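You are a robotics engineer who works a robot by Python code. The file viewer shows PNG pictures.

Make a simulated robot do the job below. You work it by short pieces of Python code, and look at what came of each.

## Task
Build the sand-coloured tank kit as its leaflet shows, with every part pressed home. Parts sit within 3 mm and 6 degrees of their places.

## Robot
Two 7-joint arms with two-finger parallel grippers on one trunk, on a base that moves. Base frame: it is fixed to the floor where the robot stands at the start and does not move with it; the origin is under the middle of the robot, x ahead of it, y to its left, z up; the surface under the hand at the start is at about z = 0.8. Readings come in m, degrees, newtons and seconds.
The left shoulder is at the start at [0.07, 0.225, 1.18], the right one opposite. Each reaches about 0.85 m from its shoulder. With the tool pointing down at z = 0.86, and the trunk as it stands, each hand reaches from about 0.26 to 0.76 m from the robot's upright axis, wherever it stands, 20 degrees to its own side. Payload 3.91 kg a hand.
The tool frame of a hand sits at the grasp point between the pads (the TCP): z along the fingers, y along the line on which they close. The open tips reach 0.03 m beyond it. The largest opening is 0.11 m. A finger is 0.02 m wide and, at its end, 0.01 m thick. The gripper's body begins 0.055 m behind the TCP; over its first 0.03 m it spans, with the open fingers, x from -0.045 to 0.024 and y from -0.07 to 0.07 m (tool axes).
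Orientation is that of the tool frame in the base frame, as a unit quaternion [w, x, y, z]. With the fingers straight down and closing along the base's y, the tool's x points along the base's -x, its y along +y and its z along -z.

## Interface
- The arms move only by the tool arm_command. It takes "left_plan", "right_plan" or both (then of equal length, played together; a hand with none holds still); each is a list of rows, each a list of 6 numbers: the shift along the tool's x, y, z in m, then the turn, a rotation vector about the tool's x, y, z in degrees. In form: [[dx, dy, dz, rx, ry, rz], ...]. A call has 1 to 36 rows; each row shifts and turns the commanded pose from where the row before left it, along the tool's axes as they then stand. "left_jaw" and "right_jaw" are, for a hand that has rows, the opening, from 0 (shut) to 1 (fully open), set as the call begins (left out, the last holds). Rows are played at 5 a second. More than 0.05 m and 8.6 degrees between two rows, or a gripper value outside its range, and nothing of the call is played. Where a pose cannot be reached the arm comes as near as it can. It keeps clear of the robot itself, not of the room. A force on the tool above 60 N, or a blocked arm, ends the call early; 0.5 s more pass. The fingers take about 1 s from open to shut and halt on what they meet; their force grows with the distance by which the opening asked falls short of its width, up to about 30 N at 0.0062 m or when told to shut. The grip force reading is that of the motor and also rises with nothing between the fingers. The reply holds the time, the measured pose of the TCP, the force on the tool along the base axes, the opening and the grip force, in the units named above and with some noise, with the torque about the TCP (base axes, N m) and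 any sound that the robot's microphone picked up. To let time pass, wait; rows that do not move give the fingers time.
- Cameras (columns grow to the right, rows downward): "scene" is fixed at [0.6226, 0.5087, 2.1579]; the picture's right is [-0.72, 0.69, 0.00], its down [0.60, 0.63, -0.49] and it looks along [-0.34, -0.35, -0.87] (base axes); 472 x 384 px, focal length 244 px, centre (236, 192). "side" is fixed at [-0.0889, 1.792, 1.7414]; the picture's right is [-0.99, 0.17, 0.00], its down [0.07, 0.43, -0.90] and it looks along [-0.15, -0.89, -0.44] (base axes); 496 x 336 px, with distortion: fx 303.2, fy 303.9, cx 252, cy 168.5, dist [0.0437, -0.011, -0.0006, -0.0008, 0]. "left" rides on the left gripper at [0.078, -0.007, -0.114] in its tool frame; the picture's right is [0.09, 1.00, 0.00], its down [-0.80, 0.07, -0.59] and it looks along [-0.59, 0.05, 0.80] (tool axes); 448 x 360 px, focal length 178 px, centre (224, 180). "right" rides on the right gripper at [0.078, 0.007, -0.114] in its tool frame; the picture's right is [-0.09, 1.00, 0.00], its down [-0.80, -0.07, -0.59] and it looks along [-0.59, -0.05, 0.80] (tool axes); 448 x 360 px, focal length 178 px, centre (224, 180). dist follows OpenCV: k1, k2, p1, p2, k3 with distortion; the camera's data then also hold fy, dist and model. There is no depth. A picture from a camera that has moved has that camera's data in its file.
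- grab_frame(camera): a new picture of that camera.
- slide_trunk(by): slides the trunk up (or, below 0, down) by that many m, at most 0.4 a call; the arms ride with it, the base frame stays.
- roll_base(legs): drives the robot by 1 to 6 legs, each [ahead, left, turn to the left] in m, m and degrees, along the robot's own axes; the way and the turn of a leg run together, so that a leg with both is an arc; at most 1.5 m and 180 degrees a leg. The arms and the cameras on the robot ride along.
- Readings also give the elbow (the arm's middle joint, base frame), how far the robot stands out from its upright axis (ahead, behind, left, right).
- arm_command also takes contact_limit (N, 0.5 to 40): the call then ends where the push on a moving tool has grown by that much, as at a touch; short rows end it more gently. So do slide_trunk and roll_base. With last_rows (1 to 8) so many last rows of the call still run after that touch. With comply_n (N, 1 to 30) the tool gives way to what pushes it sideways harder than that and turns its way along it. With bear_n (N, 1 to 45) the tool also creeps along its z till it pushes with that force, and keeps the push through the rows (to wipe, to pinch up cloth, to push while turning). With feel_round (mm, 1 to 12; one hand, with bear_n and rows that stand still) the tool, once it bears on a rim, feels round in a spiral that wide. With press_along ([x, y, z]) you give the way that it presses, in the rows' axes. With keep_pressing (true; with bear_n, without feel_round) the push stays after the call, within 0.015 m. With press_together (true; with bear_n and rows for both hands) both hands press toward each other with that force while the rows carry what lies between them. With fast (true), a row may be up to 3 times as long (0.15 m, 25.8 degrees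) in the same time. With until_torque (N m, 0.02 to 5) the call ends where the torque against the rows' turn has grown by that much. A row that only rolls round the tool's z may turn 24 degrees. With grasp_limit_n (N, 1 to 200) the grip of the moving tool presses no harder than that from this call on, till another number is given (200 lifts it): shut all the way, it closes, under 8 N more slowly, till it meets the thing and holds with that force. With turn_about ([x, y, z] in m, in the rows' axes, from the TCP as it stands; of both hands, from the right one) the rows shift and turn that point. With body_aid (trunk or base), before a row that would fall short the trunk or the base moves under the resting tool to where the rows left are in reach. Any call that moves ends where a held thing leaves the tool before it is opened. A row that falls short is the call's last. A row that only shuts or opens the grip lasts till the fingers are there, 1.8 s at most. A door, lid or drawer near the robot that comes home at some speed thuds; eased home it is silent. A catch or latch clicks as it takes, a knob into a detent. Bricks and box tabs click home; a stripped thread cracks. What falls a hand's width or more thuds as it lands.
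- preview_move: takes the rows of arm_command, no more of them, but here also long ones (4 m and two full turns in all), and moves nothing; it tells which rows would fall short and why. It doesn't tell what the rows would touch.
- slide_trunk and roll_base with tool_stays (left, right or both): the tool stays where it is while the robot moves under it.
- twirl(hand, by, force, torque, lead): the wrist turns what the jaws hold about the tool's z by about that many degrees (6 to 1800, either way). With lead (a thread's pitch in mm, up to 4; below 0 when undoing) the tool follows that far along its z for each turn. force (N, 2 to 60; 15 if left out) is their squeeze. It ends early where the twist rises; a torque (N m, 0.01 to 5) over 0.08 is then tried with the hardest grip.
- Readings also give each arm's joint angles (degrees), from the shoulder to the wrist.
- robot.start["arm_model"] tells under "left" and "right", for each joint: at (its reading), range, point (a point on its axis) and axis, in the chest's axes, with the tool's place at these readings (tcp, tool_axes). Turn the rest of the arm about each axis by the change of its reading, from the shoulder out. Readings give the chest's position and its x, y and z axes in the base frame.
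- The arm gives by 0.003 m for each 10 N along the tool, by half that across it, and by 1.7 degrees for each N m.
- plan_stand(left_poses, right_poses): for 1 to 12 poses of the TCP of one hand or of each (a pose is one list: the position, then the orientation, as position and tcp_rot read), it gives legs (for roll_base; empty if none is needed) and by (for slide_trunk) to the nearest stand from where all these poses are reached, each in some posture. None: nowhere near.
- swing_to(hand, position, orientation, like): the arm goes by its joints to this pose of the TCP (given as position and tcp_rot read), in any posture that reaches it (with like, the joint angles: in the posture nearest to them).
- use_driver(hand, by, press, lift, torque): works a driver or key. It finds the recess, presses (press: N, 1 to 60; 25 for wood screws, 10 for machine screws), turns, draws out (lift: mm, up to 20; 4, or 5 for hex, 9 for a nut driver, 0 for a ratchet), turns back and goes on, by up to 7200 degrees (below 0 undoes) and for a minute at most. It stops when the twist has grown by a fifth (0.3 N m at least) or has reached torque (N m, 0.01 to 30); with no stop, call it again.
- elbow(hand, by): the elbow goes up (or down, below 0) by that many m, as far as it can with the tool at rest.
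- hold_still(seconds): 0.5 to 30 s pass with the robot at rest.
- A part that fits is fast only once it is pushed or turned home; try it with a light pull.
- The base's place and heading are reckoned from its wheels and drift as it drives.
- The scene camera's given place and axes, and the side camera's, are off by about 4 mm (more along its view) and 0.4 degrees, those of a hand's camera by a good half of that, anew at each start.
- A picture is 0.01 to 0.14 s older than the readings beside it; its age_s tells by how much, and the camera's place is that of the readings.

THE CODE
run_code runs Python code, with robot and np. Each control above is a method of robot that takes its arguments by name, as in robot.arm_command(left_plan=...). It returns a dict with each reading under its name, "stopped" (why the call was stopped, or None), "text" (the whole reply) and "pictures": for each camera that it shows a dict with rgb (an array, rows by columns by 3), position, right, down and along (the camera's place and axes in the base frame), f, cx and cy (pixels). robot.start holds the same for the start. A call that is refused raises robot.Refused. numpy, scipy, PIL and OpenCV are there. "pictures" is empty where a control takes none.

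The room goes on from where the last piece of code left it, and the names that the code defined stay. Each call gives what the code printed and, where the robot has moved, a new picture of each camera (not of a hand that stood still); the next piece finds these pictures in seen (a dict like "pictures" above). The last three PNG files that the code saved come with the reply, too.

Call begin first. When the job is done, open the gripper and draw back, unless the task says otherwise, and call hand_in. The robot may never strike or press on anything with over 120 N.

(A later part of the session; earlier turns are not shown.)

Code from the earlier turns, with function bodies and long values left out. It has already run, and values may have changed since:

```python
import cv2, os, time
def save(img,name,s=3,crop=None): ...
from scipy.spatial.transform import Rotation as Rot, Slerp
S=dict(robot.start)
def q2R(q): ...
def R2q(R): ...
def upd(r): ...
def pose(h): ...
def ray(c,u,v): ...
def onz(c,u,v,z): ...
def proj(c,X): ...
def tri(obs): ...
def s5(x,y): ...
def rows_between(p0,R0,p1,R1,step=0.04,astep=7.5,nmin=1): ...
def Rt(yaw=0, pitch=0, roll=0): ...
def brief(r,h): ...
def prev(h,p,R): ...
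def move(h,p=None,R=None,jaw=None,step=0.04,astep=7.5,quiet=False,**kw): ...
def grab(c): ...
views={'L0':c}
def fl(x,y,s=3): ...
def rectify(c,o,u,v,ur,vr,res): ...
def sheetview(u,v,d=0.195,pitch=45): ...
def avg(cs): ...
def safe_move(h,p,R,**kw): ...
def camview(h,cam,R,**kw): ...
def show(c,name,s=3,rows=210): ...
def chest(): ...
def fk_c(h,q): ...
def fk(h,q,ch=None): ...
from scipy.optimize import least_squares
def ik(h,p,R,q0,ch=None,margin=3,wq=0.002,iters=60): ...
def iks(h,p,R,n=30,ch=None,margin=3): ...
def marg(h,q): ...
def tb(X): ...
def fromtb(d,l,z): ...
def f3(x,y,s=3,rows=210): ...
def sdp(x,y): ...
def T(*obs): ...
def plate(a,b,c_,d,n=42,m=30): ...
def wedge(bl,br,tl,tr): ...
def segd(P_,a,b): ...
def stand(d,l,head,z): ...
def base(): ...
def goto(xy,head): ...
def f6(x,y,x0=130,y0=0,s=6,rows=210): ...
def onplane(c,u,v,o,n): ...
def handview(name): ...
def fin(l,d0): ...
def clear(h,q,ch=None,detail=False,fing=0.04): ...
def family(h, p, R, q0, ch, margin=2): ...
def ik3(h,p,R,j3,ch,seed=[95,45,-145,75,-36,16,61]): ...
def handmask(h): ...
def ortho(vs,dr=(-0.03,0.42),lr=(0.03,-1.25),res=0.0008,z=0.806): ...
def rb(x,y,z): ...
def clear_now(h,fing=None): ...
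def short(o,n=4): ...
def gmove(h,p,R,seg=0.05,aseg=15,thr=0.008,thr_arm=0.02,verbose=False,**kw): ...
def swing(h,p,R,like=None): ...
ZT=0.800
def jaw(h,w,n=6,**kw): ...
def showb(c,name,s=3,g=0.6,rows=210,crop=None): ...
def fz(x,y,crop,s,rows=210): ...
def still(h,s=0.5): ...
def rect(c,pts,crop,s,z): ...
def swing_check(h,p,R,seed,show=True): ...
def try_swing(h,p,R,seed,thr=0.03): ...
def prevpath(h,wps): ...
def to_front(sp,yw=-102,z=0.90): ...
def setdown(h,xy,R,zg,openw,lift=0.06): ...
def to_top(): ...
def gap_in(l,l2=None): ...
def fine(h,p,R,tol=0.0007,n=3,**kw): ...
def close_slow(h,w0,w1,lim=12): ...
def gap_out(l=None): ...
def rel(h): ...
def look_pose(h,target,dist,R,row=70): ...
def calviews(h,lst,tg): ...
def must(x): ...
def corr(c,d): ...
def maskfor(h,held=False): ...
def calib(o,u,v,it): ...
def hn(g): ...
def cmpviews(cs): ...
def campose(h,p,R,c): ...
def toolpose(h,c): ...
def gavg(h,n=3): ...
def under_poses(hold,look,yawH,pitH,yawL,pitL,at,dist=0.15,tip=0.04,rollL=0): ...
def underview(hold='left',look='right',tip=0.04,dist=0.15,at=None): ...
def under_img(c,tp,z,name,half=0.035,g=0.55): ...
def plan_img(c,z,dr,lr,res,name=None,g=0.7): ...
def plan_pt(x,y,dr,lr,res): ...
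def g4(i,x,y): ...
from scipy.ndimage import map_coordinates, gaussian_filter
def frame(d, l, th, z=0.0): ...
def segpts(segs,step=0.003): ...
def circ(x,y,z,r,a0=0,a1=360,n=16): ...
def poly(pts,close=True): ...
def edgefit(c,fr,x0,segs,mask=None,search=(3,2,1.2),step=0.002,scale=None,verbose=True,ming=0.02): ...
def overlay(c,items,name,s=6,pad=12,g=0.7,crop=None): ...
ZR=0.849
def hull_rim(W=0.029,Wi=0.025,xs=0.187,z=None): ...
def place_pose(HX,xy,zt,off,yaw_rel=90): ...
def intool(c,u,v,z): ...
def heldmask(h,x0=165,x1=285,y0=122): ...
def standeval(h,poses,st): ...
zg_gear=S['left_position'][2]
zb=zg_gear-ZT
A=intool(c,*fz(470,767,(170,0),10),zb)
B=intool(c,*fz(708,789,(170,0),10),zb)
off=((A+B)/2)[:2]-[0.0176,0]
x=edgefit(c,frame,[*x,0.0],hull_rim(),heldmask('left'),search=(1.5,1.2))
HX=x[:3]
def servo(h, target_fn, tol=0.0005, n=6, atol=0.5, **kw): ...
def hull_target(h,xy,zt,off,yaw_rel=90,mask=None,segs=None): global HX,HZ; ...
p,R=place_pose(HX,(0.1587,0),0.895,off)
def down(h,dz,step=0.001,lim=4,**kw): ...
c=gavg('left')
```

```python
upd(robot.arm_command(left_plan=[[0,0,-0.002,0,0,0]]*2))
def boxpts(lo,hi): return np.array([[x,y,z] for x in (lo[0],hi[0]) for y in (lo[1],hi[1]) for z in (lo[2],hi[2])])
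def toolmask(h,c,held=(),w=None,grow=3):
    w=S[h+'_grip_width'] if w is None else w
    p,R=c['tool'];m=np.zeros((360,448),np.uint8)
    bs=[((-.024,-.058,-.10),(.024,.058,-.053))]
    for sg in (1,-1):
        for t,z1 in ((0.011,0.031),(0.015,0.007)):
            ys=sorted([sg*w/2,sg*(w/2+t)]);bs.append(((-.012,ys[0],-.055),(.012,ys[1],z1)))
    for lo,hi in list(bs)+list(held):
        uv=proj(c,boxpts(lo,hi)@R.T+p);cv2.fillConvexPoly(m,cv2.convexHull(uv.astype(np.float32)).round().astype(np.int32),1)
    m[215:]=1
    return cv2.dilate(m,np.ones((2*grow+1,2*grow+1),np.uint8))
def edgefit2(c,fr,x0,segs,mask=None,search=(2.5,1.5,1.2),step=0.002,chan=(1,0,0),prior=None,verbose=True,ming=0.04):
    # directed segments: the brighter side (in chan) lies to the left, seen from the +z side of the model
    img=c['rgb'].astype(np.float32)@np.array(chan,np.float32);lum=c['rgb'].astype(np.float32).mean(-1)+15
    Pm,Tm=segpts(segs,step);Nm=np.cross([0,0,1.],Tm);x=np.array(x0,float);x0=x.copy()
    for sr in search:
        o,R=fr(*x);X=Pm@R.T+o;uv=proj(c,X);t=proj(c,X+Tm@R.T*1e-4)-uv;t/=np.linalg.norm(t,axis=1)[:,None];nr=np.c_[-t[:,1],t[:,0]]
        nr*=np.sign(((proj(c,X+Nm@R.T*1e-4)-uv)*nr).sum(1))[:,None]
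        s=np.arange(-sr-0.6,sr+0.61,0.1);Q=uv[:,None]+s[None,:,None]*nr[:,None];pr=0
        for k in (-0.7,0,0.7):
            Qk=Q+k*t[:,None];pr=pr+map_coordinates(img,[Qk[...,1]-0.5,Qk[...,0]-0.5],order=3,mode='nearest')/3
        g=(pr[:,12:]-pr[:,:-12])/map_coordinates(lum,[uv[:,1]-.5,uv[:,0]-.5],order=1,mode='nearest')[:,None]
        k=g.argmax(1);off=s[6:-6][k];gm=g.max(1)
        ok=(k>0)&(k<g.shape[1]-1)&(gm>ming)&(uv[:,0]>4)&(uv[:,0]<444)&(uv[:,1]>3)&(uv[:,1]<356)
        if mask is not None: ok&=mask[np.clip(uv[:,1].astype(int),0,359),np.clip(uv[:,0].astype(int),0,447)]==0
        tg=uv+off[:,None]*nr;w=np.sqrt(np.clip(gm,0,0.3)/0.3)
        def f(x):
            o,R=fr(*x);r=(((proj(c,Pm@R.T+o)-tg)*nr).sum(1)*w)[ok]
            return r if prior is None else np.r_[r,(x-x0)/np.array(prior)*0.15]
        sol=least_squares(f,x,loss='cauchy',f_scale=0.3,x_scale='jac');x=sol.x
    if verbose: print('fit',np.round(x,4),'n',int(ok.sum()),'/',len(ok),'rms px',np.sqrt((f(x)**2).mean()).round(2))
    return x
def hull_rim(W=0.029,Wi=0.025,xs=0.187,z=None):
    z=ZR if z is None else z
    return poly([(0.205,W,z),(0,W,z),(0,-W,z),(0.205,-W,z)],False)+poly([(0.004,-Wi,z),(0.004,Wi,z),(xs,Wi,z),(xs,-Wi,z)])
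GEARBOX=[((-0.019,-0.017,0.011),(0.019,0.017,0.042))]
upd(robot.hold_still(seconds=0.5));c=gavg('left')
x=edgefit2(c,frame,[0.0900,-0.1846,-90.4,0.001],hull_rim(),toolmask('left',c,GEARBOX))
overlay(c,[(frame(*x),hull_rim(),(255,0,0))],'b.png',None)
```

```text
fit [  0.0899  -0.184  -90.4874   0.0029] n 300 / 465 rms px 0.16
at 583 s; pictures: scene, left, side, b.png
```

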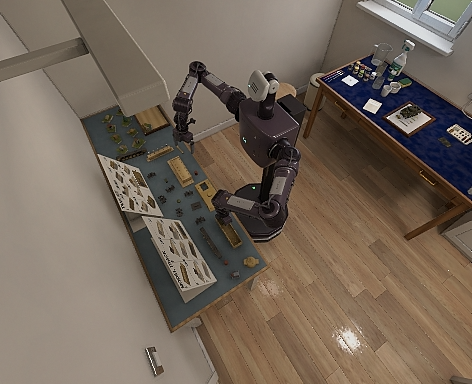

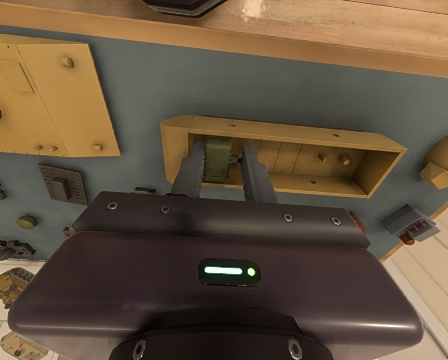

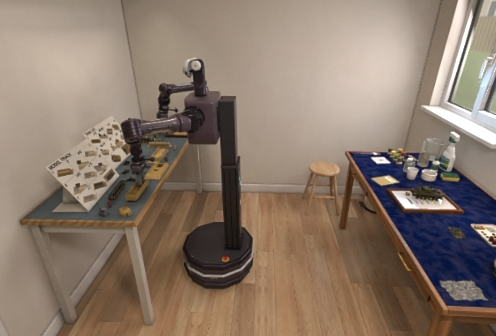

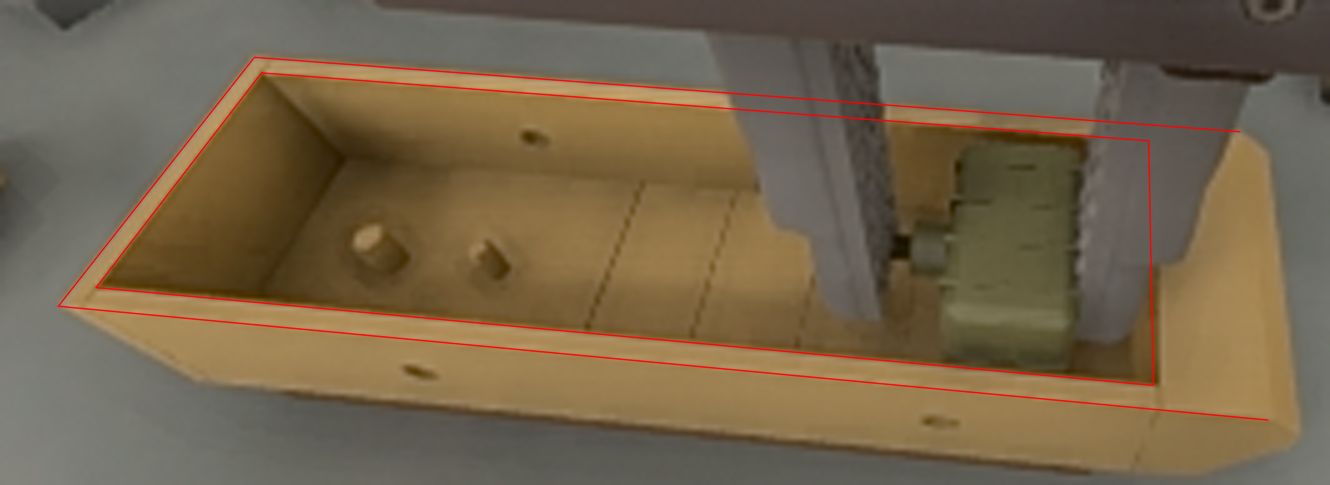

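```python
def hull_all(): return hull_rim()+[((0.2105,-0.029,0.8433),(0.2105,0.029,0.8433))]*2+[((0.187,0.025,ZR),(0.187,-0.025,ZR))]
print(edgefit2(views['gear1'],frame,[0.0892,-0.1845,-90.34,0.0008],hull_all(),toolmask('left',views['gear1'],GEARBOX)))
x=edgefit2(c,frame,[0.0900,-0.1846,-90.4,0.001],hull_all(),toolmask('left',c,GEARBOX,grow=1));HX=x[:3]
def hull_target(h,xy,zt,off,yaw_rel=90,held=(),segs=None):
    def fn(c):
        global HX,HZ
        x=edgefit2(c,frame,[*HX,0.001],segs or hull_all(),toolmask(h,c,held,grow=1),search=(2,1.5,1.2))
        if np.abs(x[:2]-HX[:2]).max()>0.003: raise RuntimeError('fit jumped')
        HX=x[:3];HZ=x[3]
        return place_pose(HX,xy,zt,off,yaw_rel)
    return fn
c,ok=servo('left',hull_target('left',(0.1587,0),0.874,off,held=GEARBOX),tol=0.0006,contact_limit=4)
overlay(c,[(frame(*HX,HZ),hull_all(),(255,0,0))],'b.png',None)
if ok: r=down('left',0.016,0.001,4)
```

```text
fit [  0.0892  -0.1851 -90.3515   0.0017] n 524 / 548 rms px 0.2
[  0.0892  -0.1851 -90.3515   0.0017]
fit [  0.0894  -0.185  -90.4373   0.0037] n 398 / 548 rms px 0.19
fit [  0.0893  -0.185  -90.4284   0.0036] n 397 / 548 rms px 0.19
   servo err mm [-3.3  3.2  1.5] deg [ 0.17 -0.05  0.07]
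fit [  0.089   -0.1858 -90.4223   0.0034] n 403 / 548 rms px 0.18
   servo err mm [-0.2 -0.2 -0.1] deg [-0.12  0.26  0.06]
down -> [ 0.0866 -0.3382  0.8593] F [-0.9, -0.7, 2.1] M [0.03, 0.03, -0.03] w 0.0319 STOP []
at 588 s; pictures: scene, left, side, b.png
```

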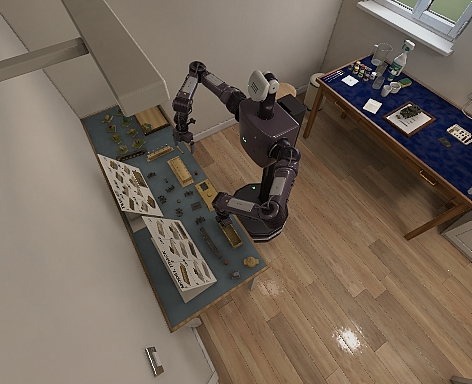

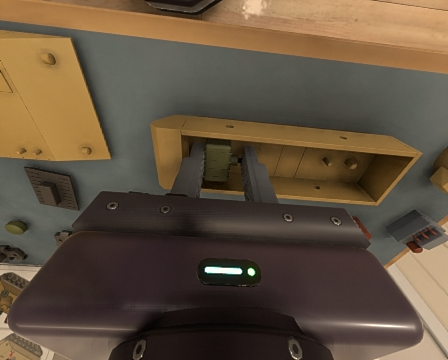

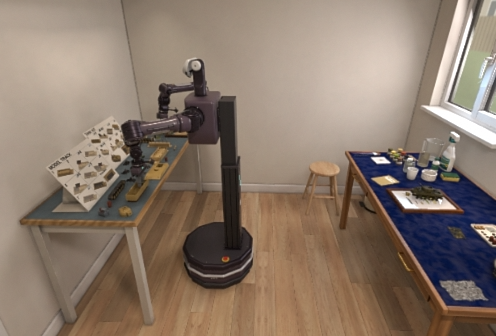

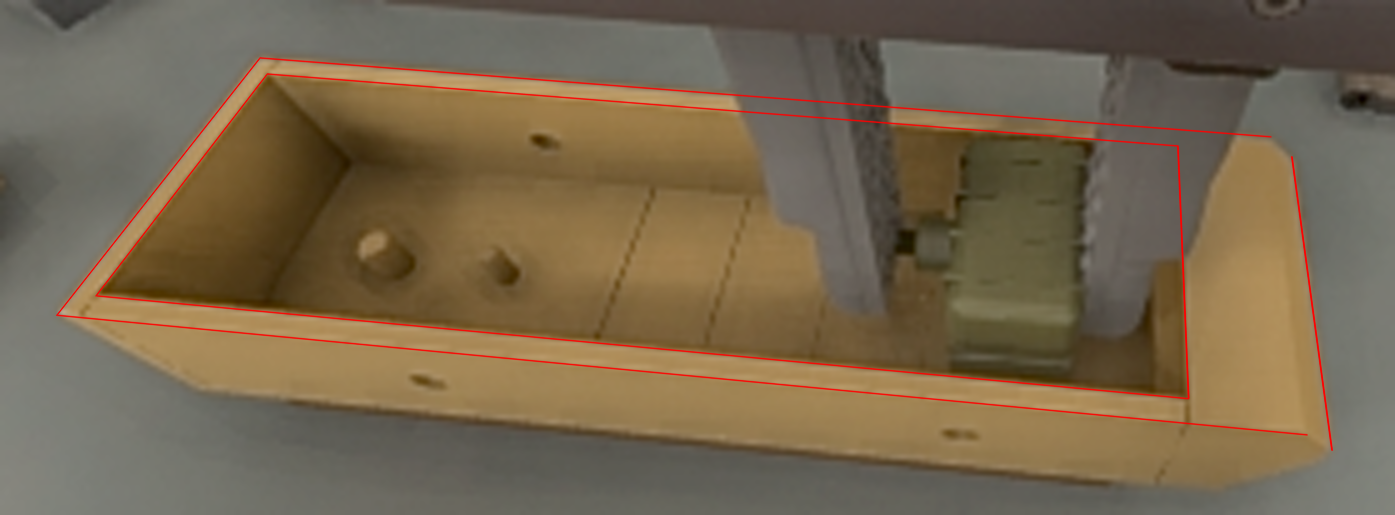

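```python
def sounds(r):
    known=('time_s','left_','right_','trunk travel','robot x','stands out','chest','left joints','right joints')
    return [l for l in r['text'].split('\n') if not l.startswith(known)]
def press(h,fmax=20,step=0.001,nmax=14,dirv=(0,0,-1),show=True):
    d=np.array(dirv,float);tot=0
    for i in range(nmax):
        v=pose(h)[1].T@d*step
        r=upd(robot.arm_command(**{h+'_plan':[[float(v[0]),float(v[1]),float(v[2]),0,0,0],[0]*6,[0]*6,[0]*6]}));tot+=step
        F=np.array(r[h+'_force']);f=-F@d
        if show: print('  ',tb(pose(h)[0]),'F',r[h+'_force'],'M',r[h+'_moment'],'w',r[h+'_grip_width'],sounds(r))
        if f>fmax or r['stopped']:break
    return tot
def unload(h,dist,dirv=(0,0,-1)):
    v=pose(h)[1].T@(-np.array(dirv,float))*dist/2
    r=upd(robot.arm_command(**{h+'_plan':[[float(v[0]),float(v[1]),float(v[2]),0,0,0]]*2+[[0]*6]*3}));print('  unloaded',tb(pose(h)[0]),'F',r[h+'_force'],sounds(r))
tot=press('left',20)
```

```text
[ 0.0861 -0.3391  0.8594] F [0.8, -0.4, 1.4] M [0.03, 0.0, 0.0] w 0.0319 []
   [ 0.0861 -0.3391  0.8593] F [-0.2, 1.1, 3.9] M [0.05, 0.08, 0.01] w 0.0319 []
   [ 0.0861 -0.3392  0.8593] F [-0.8, 0.9, 7.3] M [0.05, 0.1, 0.02] w 0.0319 []
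   [ 0.0863 -0.3393  0.8592] F [0.2, 0.3, 8.0] M [0.08, 0.11, -0.02] w 0.0319 []
   [ 0.0864 -0.3394  0.8592] F [-1.5, 2.0, 12.0] M [0.1, 0.15, -0.03] w 0.0319 []
   [ 0.0864 -0.3395  0.8592] F [-1.2, 2.0, 13.6] M [0.09, 0.15, -0.02] w 0.0319 []
   [ 0.0876 -0.3383  0.859 ] F [-0.9, 2.1, 17.4] M [0.12, 0.12, 0.01] w 0.0319 []
   [ 0.0877 -0.3384  0.8588] F [-1.1, 2.3, 20.7] M [0.06, 0.12, 0.0] w 0.0319 []
at 595 s; pictures: scene, side
```

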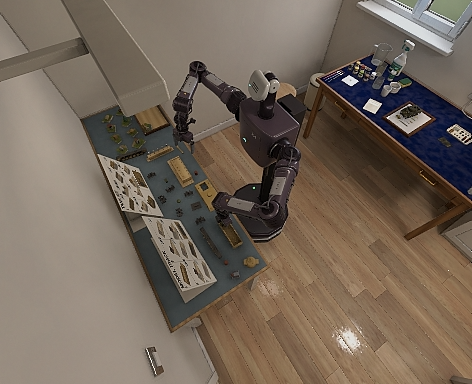

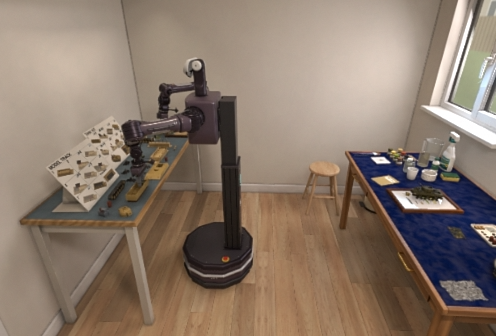

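```python
unload('left',0.0075)
c0=gavg('left')
press('left',4,0.001,4,(0,0,1))
c=gavg('left')
for cc in (c0,c): x=edgefit2(cc,frame,[*HX,0.003],hull_all(),toolmask('left',cc,GEARBOX,grow=1))
showb(c0,'a.png',5,crop=(20,0,320,120),g=0.7);showb(c,'b.png',5,crop=(20,0,320,120),g=0.7)
```

```text
unloaded [ 0.088  -0.3384  0.859 ] F [1.1, 0.0, 1.5] []
   [ 0.0869 -0.3382  0.8595] F [0.2, 0.5, 0.0] M [-0.01, 0.0, 0.01] w 0.0319 []
   [ 0.0866 -0.3395  0.8619] F [-1.0, -0.4, -0.3] M [-0.01, 0.0, -0.02] w 0.0319 []
   [ 0.0867 -0.3395  0.8624] F [-0.6, 0.2, -0.4] M [-0.04, 0.03, -0.03] w 0.0319 []
   [ 0.0877 -0.3386  0.8625] F [0.0, 0.3, -0.3] M [-0.01, 0.01, 0.04] w 0.0319 []
fit [  0.0878  -0.1853 -90.3795   0.0025] n 418 / 548 rms px 0.2
fit [  0.088   -0.1843 -90.5291   0.0019] n 416 / 548 rms px 0.2
at 600 s; pictures: scene, left, side, a.png, b.png
```

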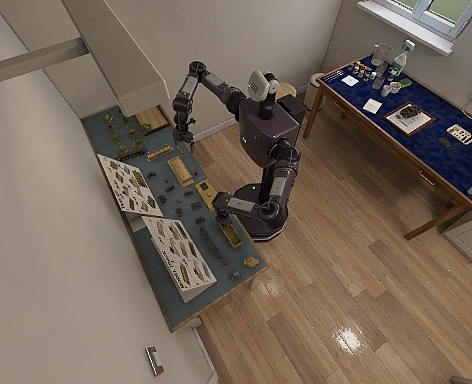

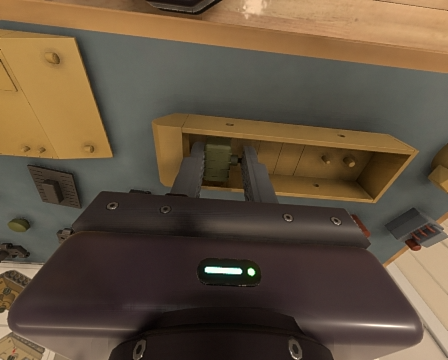

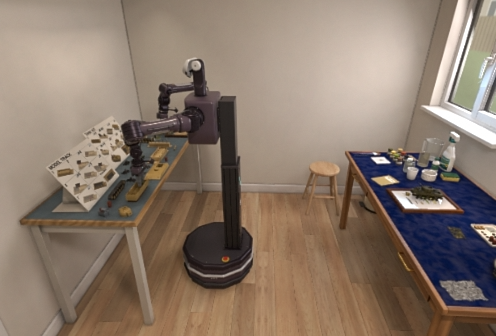

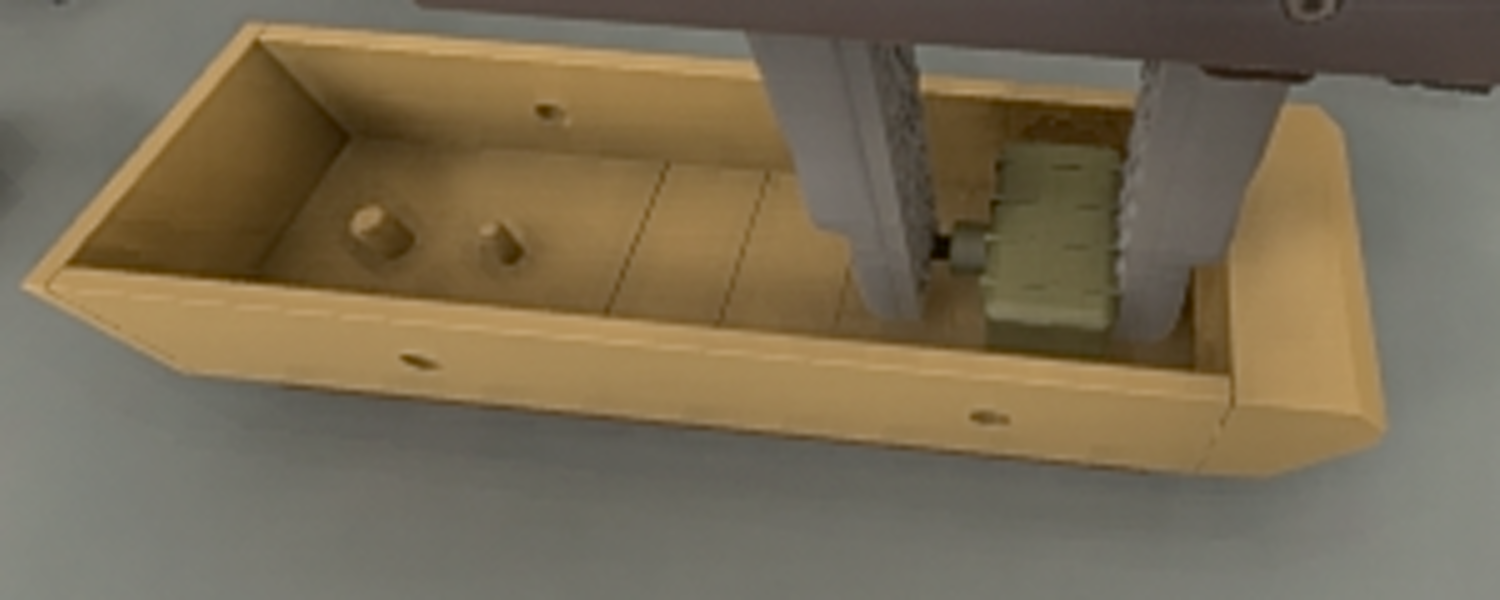

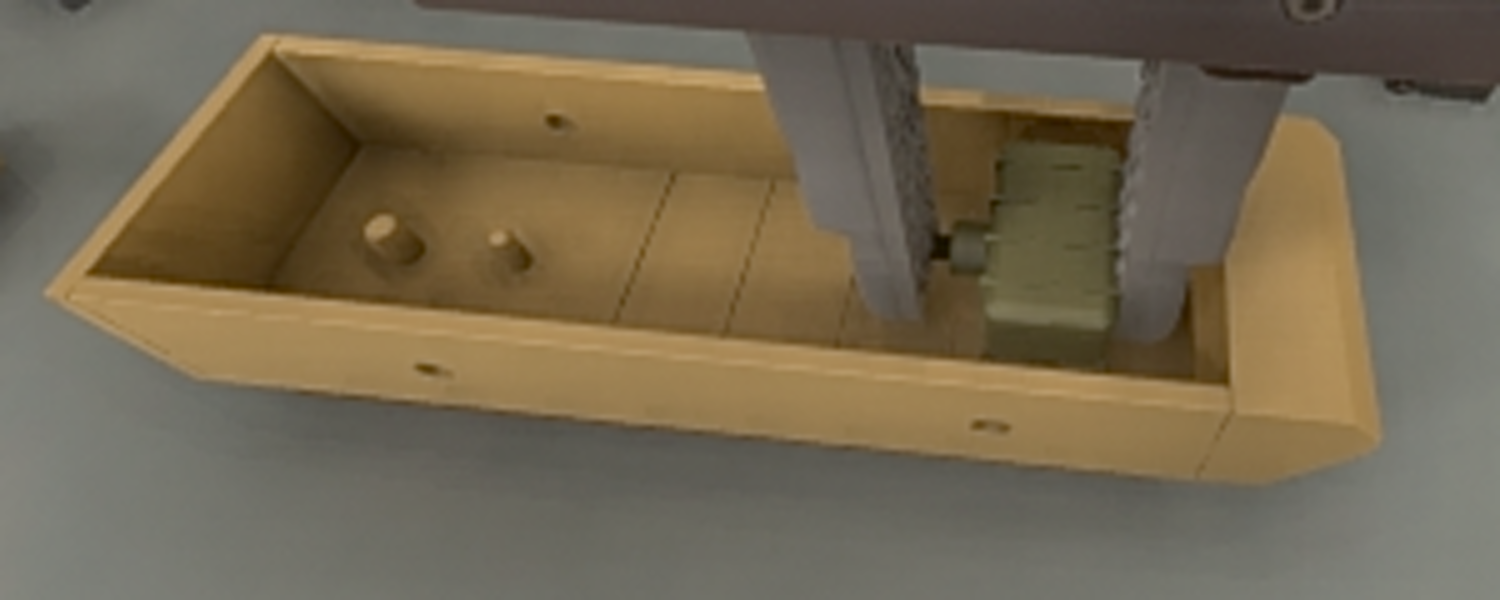

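```python
showb(c0,'a.png',16,crop=(75,25,150,70),g=0.8)
x=edgefit2(c0,frame,[*HX,0.003],hull_all(),toolmask('left',c0,GEARBOX,grow=1));o,R=frame(*x)
def onH(c,uv,o,R,axis,val):
    return R.T@(onplane(c,*uv,o+R[:,axis]*val,R[:,axis])-o)
print('inner floor corner far rear',onH(c0,fz(348,134,(20,0),5),o,R,1,0.025))
print('floor line far',onH(c0,fz(668,162,(20,0),5),o,R,1,0.025),onH(c0,fz(768,172,(20,0),5),o,R,1,0.025))
print('peg top',onH(c0,fz(368,217,(20,0),5),o,R,1,0.0),'base',onH(c0,fz(393,238,(20,0),5),o,R,1,0.0))
print('peg top',onH(c0,fz(490,230,(20,0),5),o,R,1,0.0),'base',onH(c0,fz(509,250,(20,0),5),o,R,1,0.0))
print('bottom rear near',onH(c0,fz(186,373,(20,0),5),o,R,1,-0.029),'seam bottom',onH(c0,fz(1197,471,(20,0),5),o,R,1,-0.029))
print('holes near',onH(c0,fz(419,361,(20,0),5),o,R,1,-0.029),onH(c0,fz(989,417,(20,0),5),o,R,1,-0.029),'far',onH(c0,fz(551,114,(20,0),5),o,R,1,0.025))
print('z offset',x[3])
```

```text
fit [  0.0878  -0.1853 -90.3795   0.0025] n 418 / 548 rms px 0.2
inner floor corner far rear [0.0039 0.025  0.8194]
floor line far [0.0752 0.025  0.8189] [0.0969 0.025  0.8183]
peg top [0.0281 0.     0.8286] base [0.0286 0.     0.821 ]
peg top [ 0.0519 -0.      0.8278] base [ 0.0521 -0.      0.8204]
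bottom rear near [ 0.0019 -0.029   0.8165] seam bottom [ 0.1866 -0.029   0.818 ]
holes near [ 0.0566 -0.029   0.8343] [ 0.1511 -0.029   0.8342] far [0.0553 0.025  0.8326]
z offset 0.0025372297506046906
at 600 s; pictures: a.png
```

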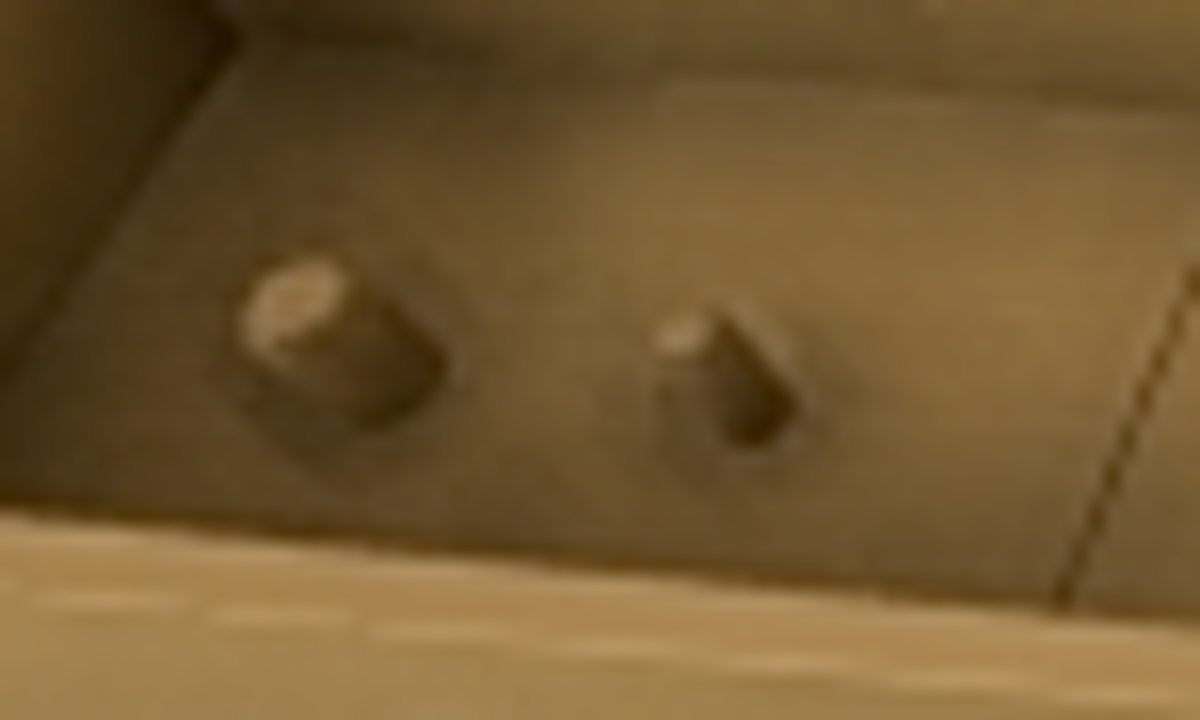

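```python
r=down('left',0.006,0.001,4);print(r['text'])
tot=press('left',34,0.0015,14)
c=gavg('left');showb(c,'a.png',10,crop=(170,0,290,110),g=0.7)
unload('left',tot-0.001)
```

```text
down -> [ 0.0865 -0.3384  0.8595] F [0.1, 0.3, 0.9] M [0.04, 0.01, 0.04] w 0.0319 STOP []
time_s: 601.2
left_position: [0.3002, 0.067, 0.8595]
left_tcp_rot: [0.002, 0.107, 0.994, -0.001]
left_force: [0.1, 0.3, 0.9]
left_moment: [0.04, 0.01, 0.04]
left_grip_width: 0.0319
left_grip_force: 23.2
left_joint angles: [93.6, 42.8, -119.3, 108.7, -63.2, -6.1, 154.1]
left_elbow: [0.2387, 0.3225, 1.2556]
right_position: [0.1872, -0.3918, 1.0475]
right_tcp_rot: [0.088, -0.123, 0.988, 0.012]
right_force: [-0.8, -0.1, -0.4]
right_moment: [0.0, 0.0, -0.01]
right_grip_width: 0.1102
right_grip_force: 0.0
right_joint angles: [126.0, 74.1, -116.8, 126.8, -81.4, 8.0, 115.5]
right_elbow: [-0.1047, -0.5538, 1.2993]
left joints allow a turn about the tool's z of: [330.0, -20.0]
trunk travel left (down, up): [-0.744, 0.196]
robot x, y, heading: [-0.1481, -0.0227, -12.4]
stands out: [0.48, 0.265, 0.492, 0.582]
chest position: [-0.1434, -0.0241, 1.2487]
chest axes: [[0.9766, -0.2149, -0.0036], [0.2149, 0.9766, 0.0006], [0.0034, -0.0013, 1.0]]
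stopped in row 5 (left hand): the force on the tool changed by as much as was asked; the commanded pose now lies on the row's line, as far along as the tool got
   [ 0.0859 -0.338   0.8592] F [0.4, -0.5, 2.4] M [0.02, -0.03, -0.01] w 0.0319 []
   [ 0.0859 -0.3381  0.8591] F [-1.2, 0.4, 6.2] M [0.06, -0.02, 0.03] w 0.0319 []
   [ 0.086  -0.3382  0.8591] F [-1.2, 1.1, 9.8] M [0.07, 0.01, 0.01] w 0.0319 []
   [ 0.086  -0.3382  0.8591] F [-0.7, 1.1, 13.2] M [0.02, 0.08, -0.02] w 0.0319 []
   [ 0.0862 -0.3383  0.859 ] F [-0.7, 1.7, 19.2] M [0.07, 0.08, -0.03] w 0.0319 []
   [ 0.0862 -0.3385  0.859 ] F [-1.7, 2.3, 20.9] M [0.07, 0.08, 0.05] w 0.0319 []
   [ 0.0859 -0.339   0.8593] F [-2.0, 3.1, 22.1] M [0.07, 0.04, 0.02] w 0.0319 []
   [ 0.0861 -0.3391  0.859 ] F [-2.7, 2.7, 27.3] M [0.02, 0.09, 0.04] w 0.0319 []
   [ 0.0863 -0.3394  0.8589] F [-1.5, 4.4, 30.5] M [0.06, 0.12, 0.02] w 0.0319 []
   [ 0.0865 -0.3393  0.8588] F [-2.7, 2.4, 33.7] M [-0.01, 0.11, -0.02] w 0.0319 []
   [ 0.0889 -0.3386  0.8583] F [-4.3, 4.0, 37.9] M [-0.04, 0.16, 0.0] w 0.0319 []
  unloaded [ 0.0875 -0.3389  0.8584] F [-0.3, -0.3, -0.1] []
at 612 s; pictures: scene, left, side, a.png
```

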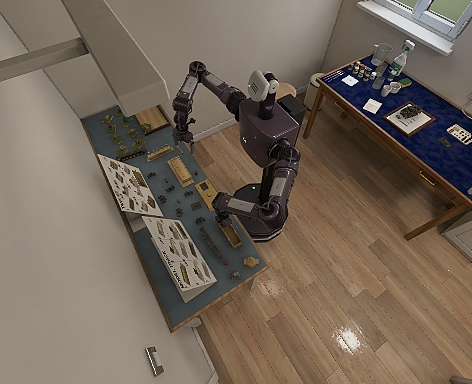

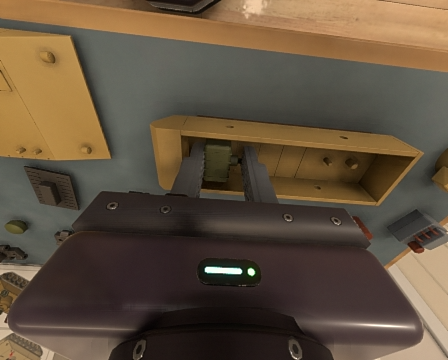

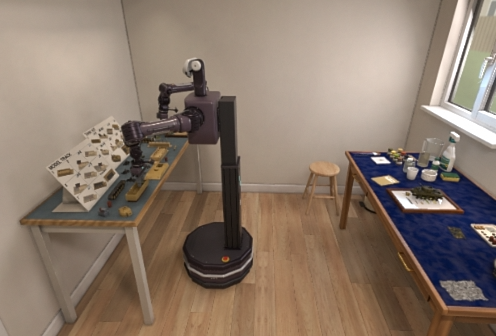

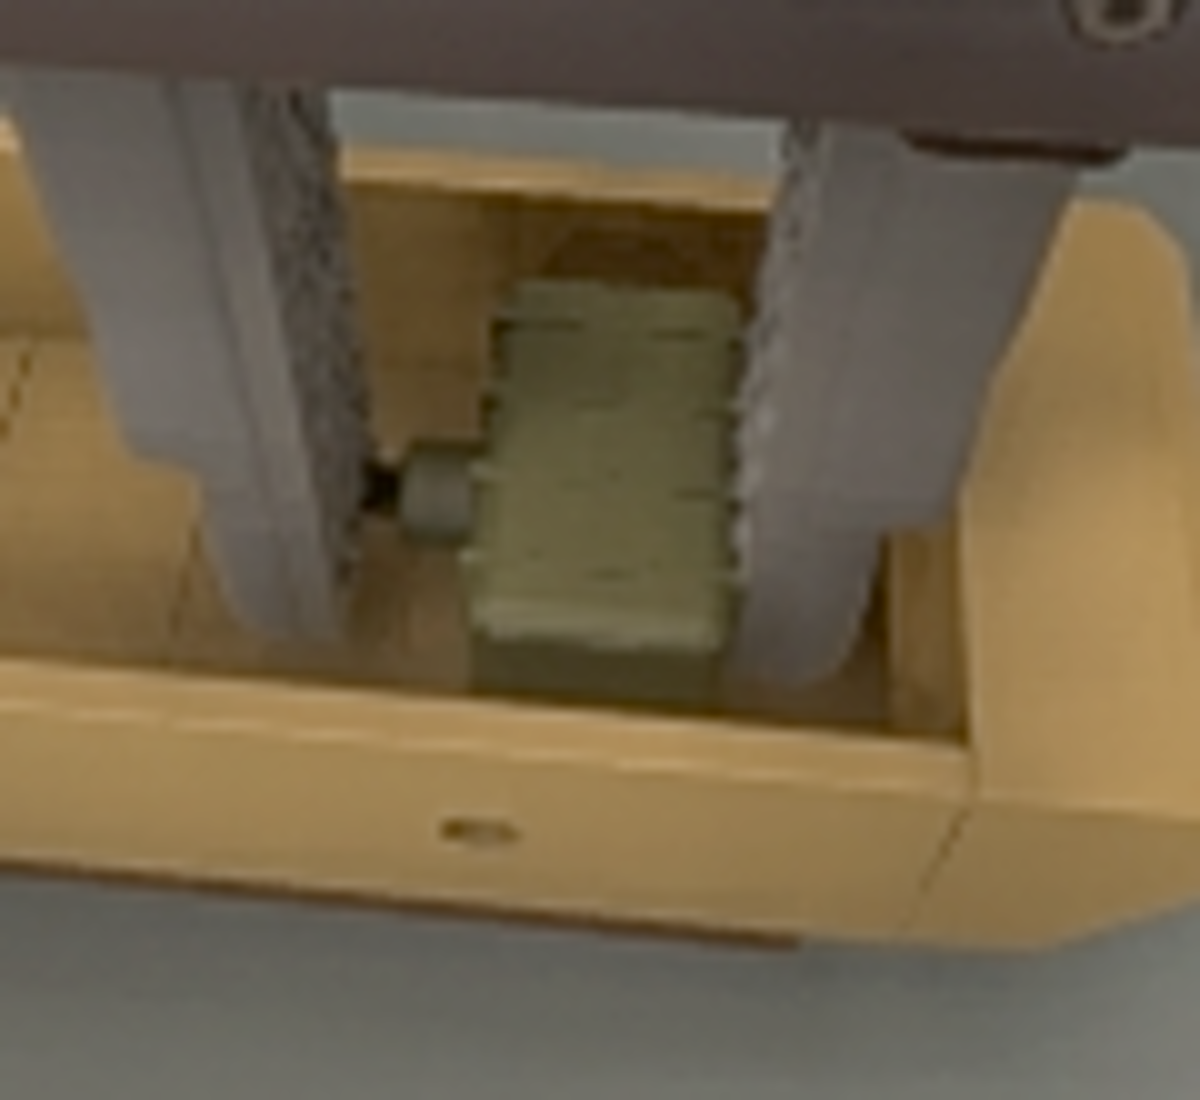

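```python
still('left',1);c0=gavg('left')
for i in range(4):
    upd(robot.arm_command(left_plan=[[0,0,-0.001,0,0,0]]));still('left',1)
c=gavg('left')
for cc in (c0,c): x=edgefit2(cc,frame,[*HX,0.003],hull_all(),toolmask('left',cc,GEARBOX,grow=1));print(tb(cc['tool'][0]))
```

```text
still left [ 0.0875 -0.3388  0.8584] F [0.0, -0.4, 0.8] M [-0.01, -0.01, 0.01] w 0.0319
  still left [ 0.0876 -0.3389  0.8589] F [0.4, -0.7, -0.1] M [0.0, 0.0, -0.02] w 0.0319
  still left [ 0.0883 -0.3369  0.8613] F [-0.4, -0.3, -0.6] M [-0.02, -0.03, 0.02] w 0.0319
  still left [ 0.0884 -0.3369  0.8617] F [-0.4, 0.7, -0.3] M [-0.01, 0.01, 0.01] w 0.0319
  still left [ 0.0875 -0.3385  0.8621] F [-0.8, 0.4, 0.7] M [0.03, 0.0, 0.02] w 0.0319
fit [  0.0908  -0.1853 -90.2807   0.0024] n 417 / 548 rms px 0.2
[ 0.0899 -0.3393  0.8602]
fit [  0.0896  -0.1822 -90.4103   0.0008] n 341 / 548 rms px 0.16
[ 0.0884 -0.3375  0.8632]
at 619 s; pictures: scene, left, side
```

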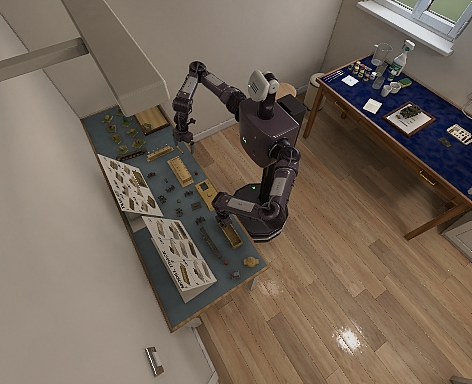

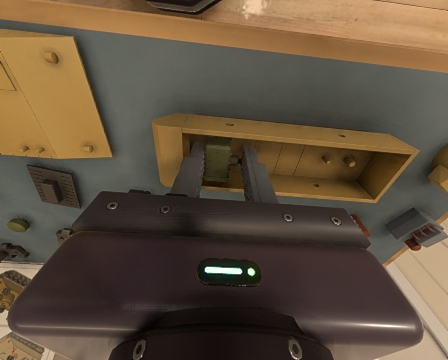

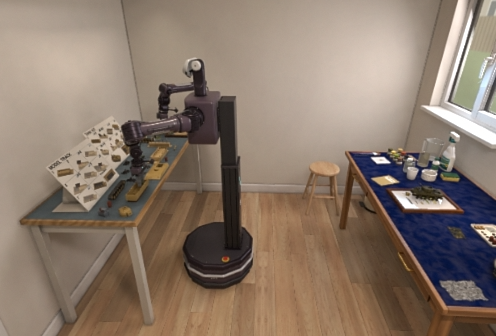

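```python
r=down('left',0.006,0.001,4)
pseat,Rseat=pose('left')
r=jaw('left',0.039,5)
move('left',pseat+[0,0,0.03],Rseat,step=0.005,quiet=True)
jaw('left',0.0,6)
ptop,Rtop=place_pose(HX,(0.1587,0),0.888,(0,0))
ptop[:2]=(pseat+Rseat@np.array([off[0],off[1],0]))[:2]
fine('left',ptop,Rseat,tol=0.001)
r=down('left',0.02,0.001,3)
tot=press('left',25,0.0015,10)
unload('left',tot)
move('left',pose('left')[0]+[0,0,0.03],Rseat,step=0.01,quiet=True)
c=gavg('left');showb(c,'a.png',6,crop=(60,20,320,150),g=0.7)
```

```text
down -> [ 0.0876 -0.3388  0.8581] F [0.5, 0.6, -0.3] M [-0.02, 0.01, 0.02] w 0.0319 STOP []
left t 622.4 p [0.301, 0.0664, 0.8577] F [0.7, 0.8, -0.6] M [-0.01, -0.03, 0.03] w 0.0389 gf 0.1 j [92.8, 43.0, -118.5, 108.6, -63.7, -6.5, 153.8] | stopped: None
   >> left joints allow a turn about the tool's z of: [330.0, -20.0]
left t 626.7 p [0.3011, 0.0675, 0.8896] F [-0.5, -0.6, 0.1] M [0.03, 0.0, 0.02] w 0.0 gf 18.3 j [95.9, 44.6, -116.2, 111.5, -67.6, -4.2, 155.4] | stopped: None
   >> left joints allow a turn about the tool's z of: [330.0, -20.0]
  at [ 0.0893 -0.3429  0.8873] err [ 1.4  0.5 -0.7] [ 0.1 -0.   0. ]
down -> [ 0.0885 -0.3436  0.8774] F [0.3, 0.0, 0.6] M [-0.02, -0.02, 0.03] w 0.0 STOP []
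   [ 0.0883 -0.3435  0.877 ] F [0.6, -0.2, 4.3] M [0.01, 0.03, 0.0] w 0.0 []
   [ 0.0884 -0.3436  0.8769] F [-0.3, 1.5, 9.1] M [0.08, 0.08, 0.0] w 0.0 []
   [ 0.0883 -0.3437  0.8769] F [0.4, 0.5, 10.1] M [0.06, 0.07, 0.01] w 0.0 []
   [ 0.0882 -0.3443  0.8771] F [0.1, 1.3, 16.3] M [0.07, 0.06, 0.02] w 0.0 []
   [ 0.0884 -0.3444  0.8771] F [-2.2, 0.7, 18.1] M [0.1, 0.13, 0.01] w 0.0 []
   [ 0.0885 -0.3444  0.8771] F [-2.9, 1.2, 22.7] M [0.09, 0.14, 0.06] w 0.0 []
   [ 0.0886 -0.3444  0.8771] F [-3.0, 1.8, 25.8] M [0.15, 0.17, 0.08] w 0.0 []
  unloaded [ 0.0879 -0.3414  0.8771] F [0.6, 0.2, 1.5] []
at 640 s; pictures: scene, left, side, a.png
```

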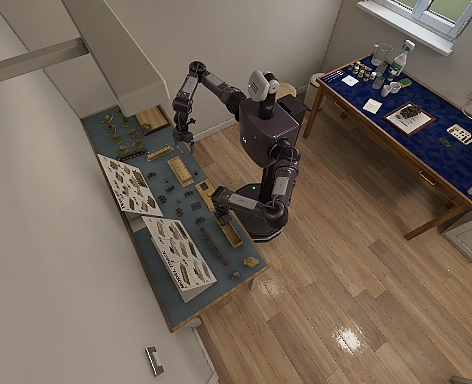

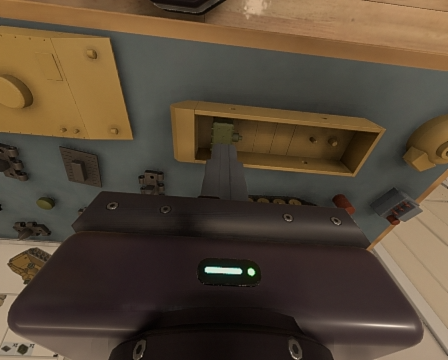

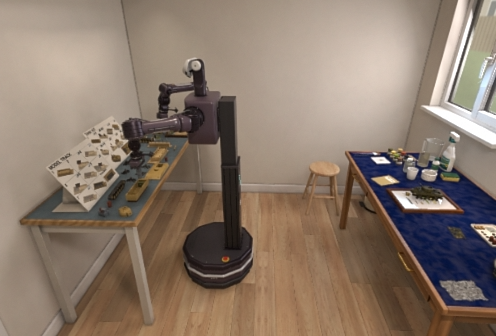

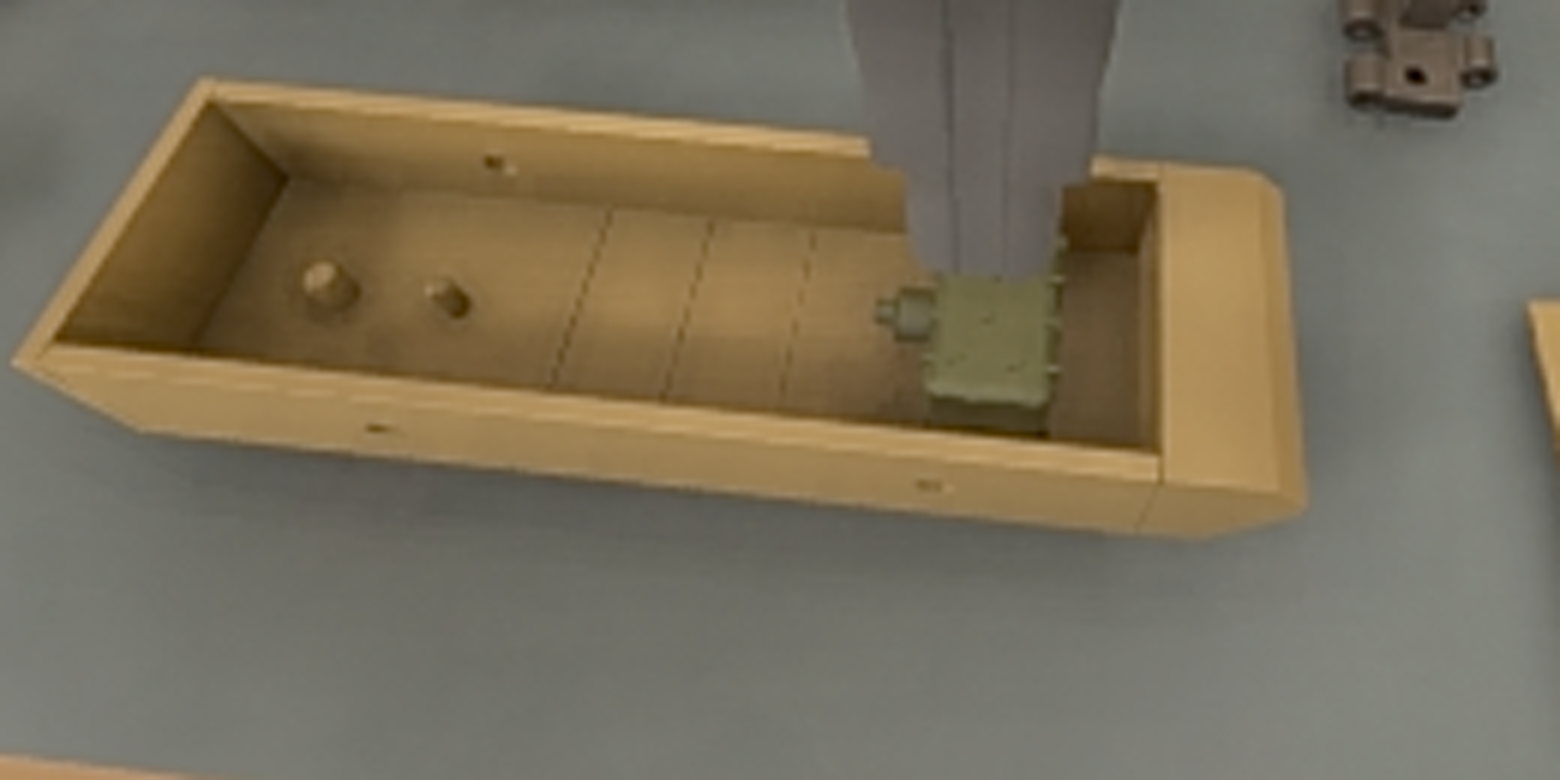

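```python
def touch(h,xy,R,z0,dz,lim=2.5):
    p=np.array([xy[0],xy[1],z0]);p0=pose(h)[0]
    move(h,[p[0],p[1],max(p0[2],z0)],R,quiet=True);move(h,p,R,step=0.01,quiet=True,contact_limit=4)
    r=down(h,dz,0.001,lim);z=pose(h)[0][2]
    upd(robot.arm_command(**{h+'_plan':[[0,0,0.0007,0,0,0]]+[[0]*6]*3}));z2=pose(h)[0][2];print('   touch z',round(z-0.03,4),round(z2-0.03,4),S[h+'_force'])
    move(h,[p[0],p[1],max(p0[2],z0)],R,step=0.02,quiet=True);return z2-0.03
o,Rh=frame(*HX)
touch('left',o+Rh@[0.095,0,0],Rseat,0.858,0.016)
touch('left',o+Rh@[0.197,0,0],Rseat,0.888,0.016)
touch('left',fromtb(0.158,-0.30,0),Rseat,0.838,0.016)
```

```text
down -> [ 0.0881 -0.2802  0.8488] F [0.2, -0.1, 1.5] M [0.02, 0.0, -0.01] w 0.0 STOP []
   touch z 0.8188 0.8188 [0.5, -0.3, 2.9]
down -> [ 0.0848 -0.3823  0.8793] F [-0.1, -0.8, -0.8] M [0.03, 0.03, 0.01] w 0.0 STOP []
   touch z 0.8493 0.8493 [-0.2, 0.8, 2.7]
down -> [ 0.1582 -0.2989  0.8302] F [0.0, 0.0, 1.0] M [0.05, 0.05, 0.01] w 0.0 STOP []
   touch z 0.8002 0.8002 [-0.7, -1.2, 1.7]
at 664 s; pictures: scene, left, side
```

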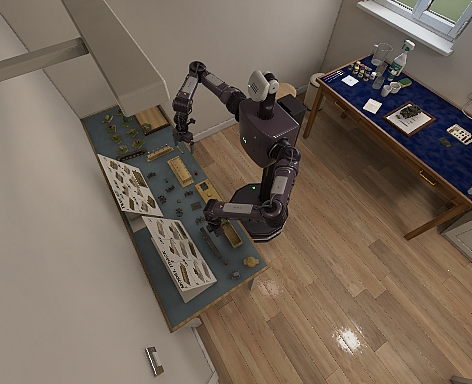

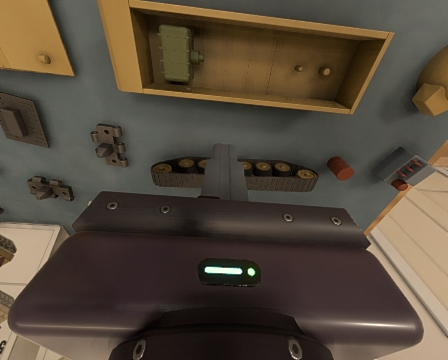

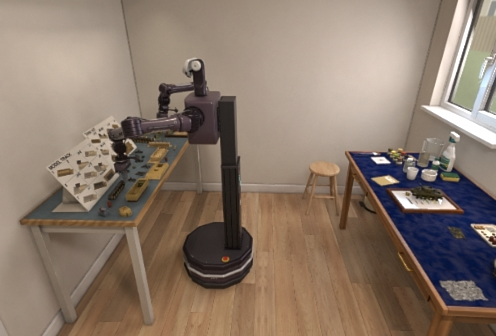

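```python
move('left',pose('left')[0]+[0,0,0.02],Rseat,jaw=0.039/0.11,quiet=True)
move('left',pseat+[0,0,0.04],Rseat,quiet=True)
c,ok=servo('left',hull_target('left',(0.1587,0),0.885,off),tol=0.0008)
r=down('left',0.026,0.003,3)
jaw('left',0,8,grasp_limit_n=12)
still('left',1);c0=gavg('left')
for i in range(3):
    upd(robot.arm_command(left_plan=[[0,0,-0.001,0,0,0]]));still('left',1)
c=gavg('left')
for cc in (c0,c): x=edgefit2(cc,frame,[*HX,0.003],hull_all(),toolmask('left',cc,GEARBOX,grow=1));print('rim below tool',cc['tool'][0][2]-x[3]-ZR)
```

```text
fit [  0.0877  -0.1843 -90.2418   0.0016] n 456 / 548 rms px 0.19
   servo err mm [ 1.3  0.2 16.7] deg [-0.28  0.12  0.33]
fit [  0.0885  -0.1849 -90.2987   0.0018] n 378 / 548 rms px 0.16
   servo err mm [-0.8  1.4  0.1] deg [-0.24 -0.11 -0.07]
fit [  0.0885  -0.1864 -90.3293   0.0028] n 455 / 548 rms px 0.19
   servo err mm [ 0.1 -0.5 -0.5] deg [ 0.21  0.21 -0.12]
down -> [ 0.0868 -0.3395  0.8558] F [0.1, 0.5, 0.0] M [-0.01, -0.01, 0.0] w 0.0391 free []
left t 673.2 p [0.3002, 0.066, 0.8553] F [0.5, -0.3, 1.6] M [0.01, 0.0, 0.0] w 0.0324 gf 11.5 j [92.5, 42.3, -119.0, 108.0, -63.4, -6.7, 153.8] | stopped: None
   >> left joints allow a turn about the tool's z of: [330.0, -20.0]
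  still left [ 0.0867 -0.3394  0.8553] F [-0.1, 0.5, 1.2] M [-0.04, -0.01, 0.0] w 0.0324
  still left [ 0.0869 -0.3393  0.8557] F [-0.5, -1.0, -0.6] M [0.02, 0.02, 0.03] w 0.0324
  still left [ 0.0868 -0.3372  0.8566] F [-0.6, 0.1, -0.1] M [-0.02, 0.02, 0.03] w 0.0324
  still left [ 0.086  -0.3387  0.8581] F [-0.3, 0.2, 0.3] M [0.01, -0.02, -0.04] w 0.0324
fit [  0.089   -0.1811 -90.6599   0.0011] n 293 / 548 rms px 0.16
rim below tool 0.005999125332243227
fit [  0.089   -0.1847 -90.4916   0.0018] n 415 / 548 rms px 0.2
rim below tool 0.007934935943964994
at 678 s; pictures: scene, left, side
```

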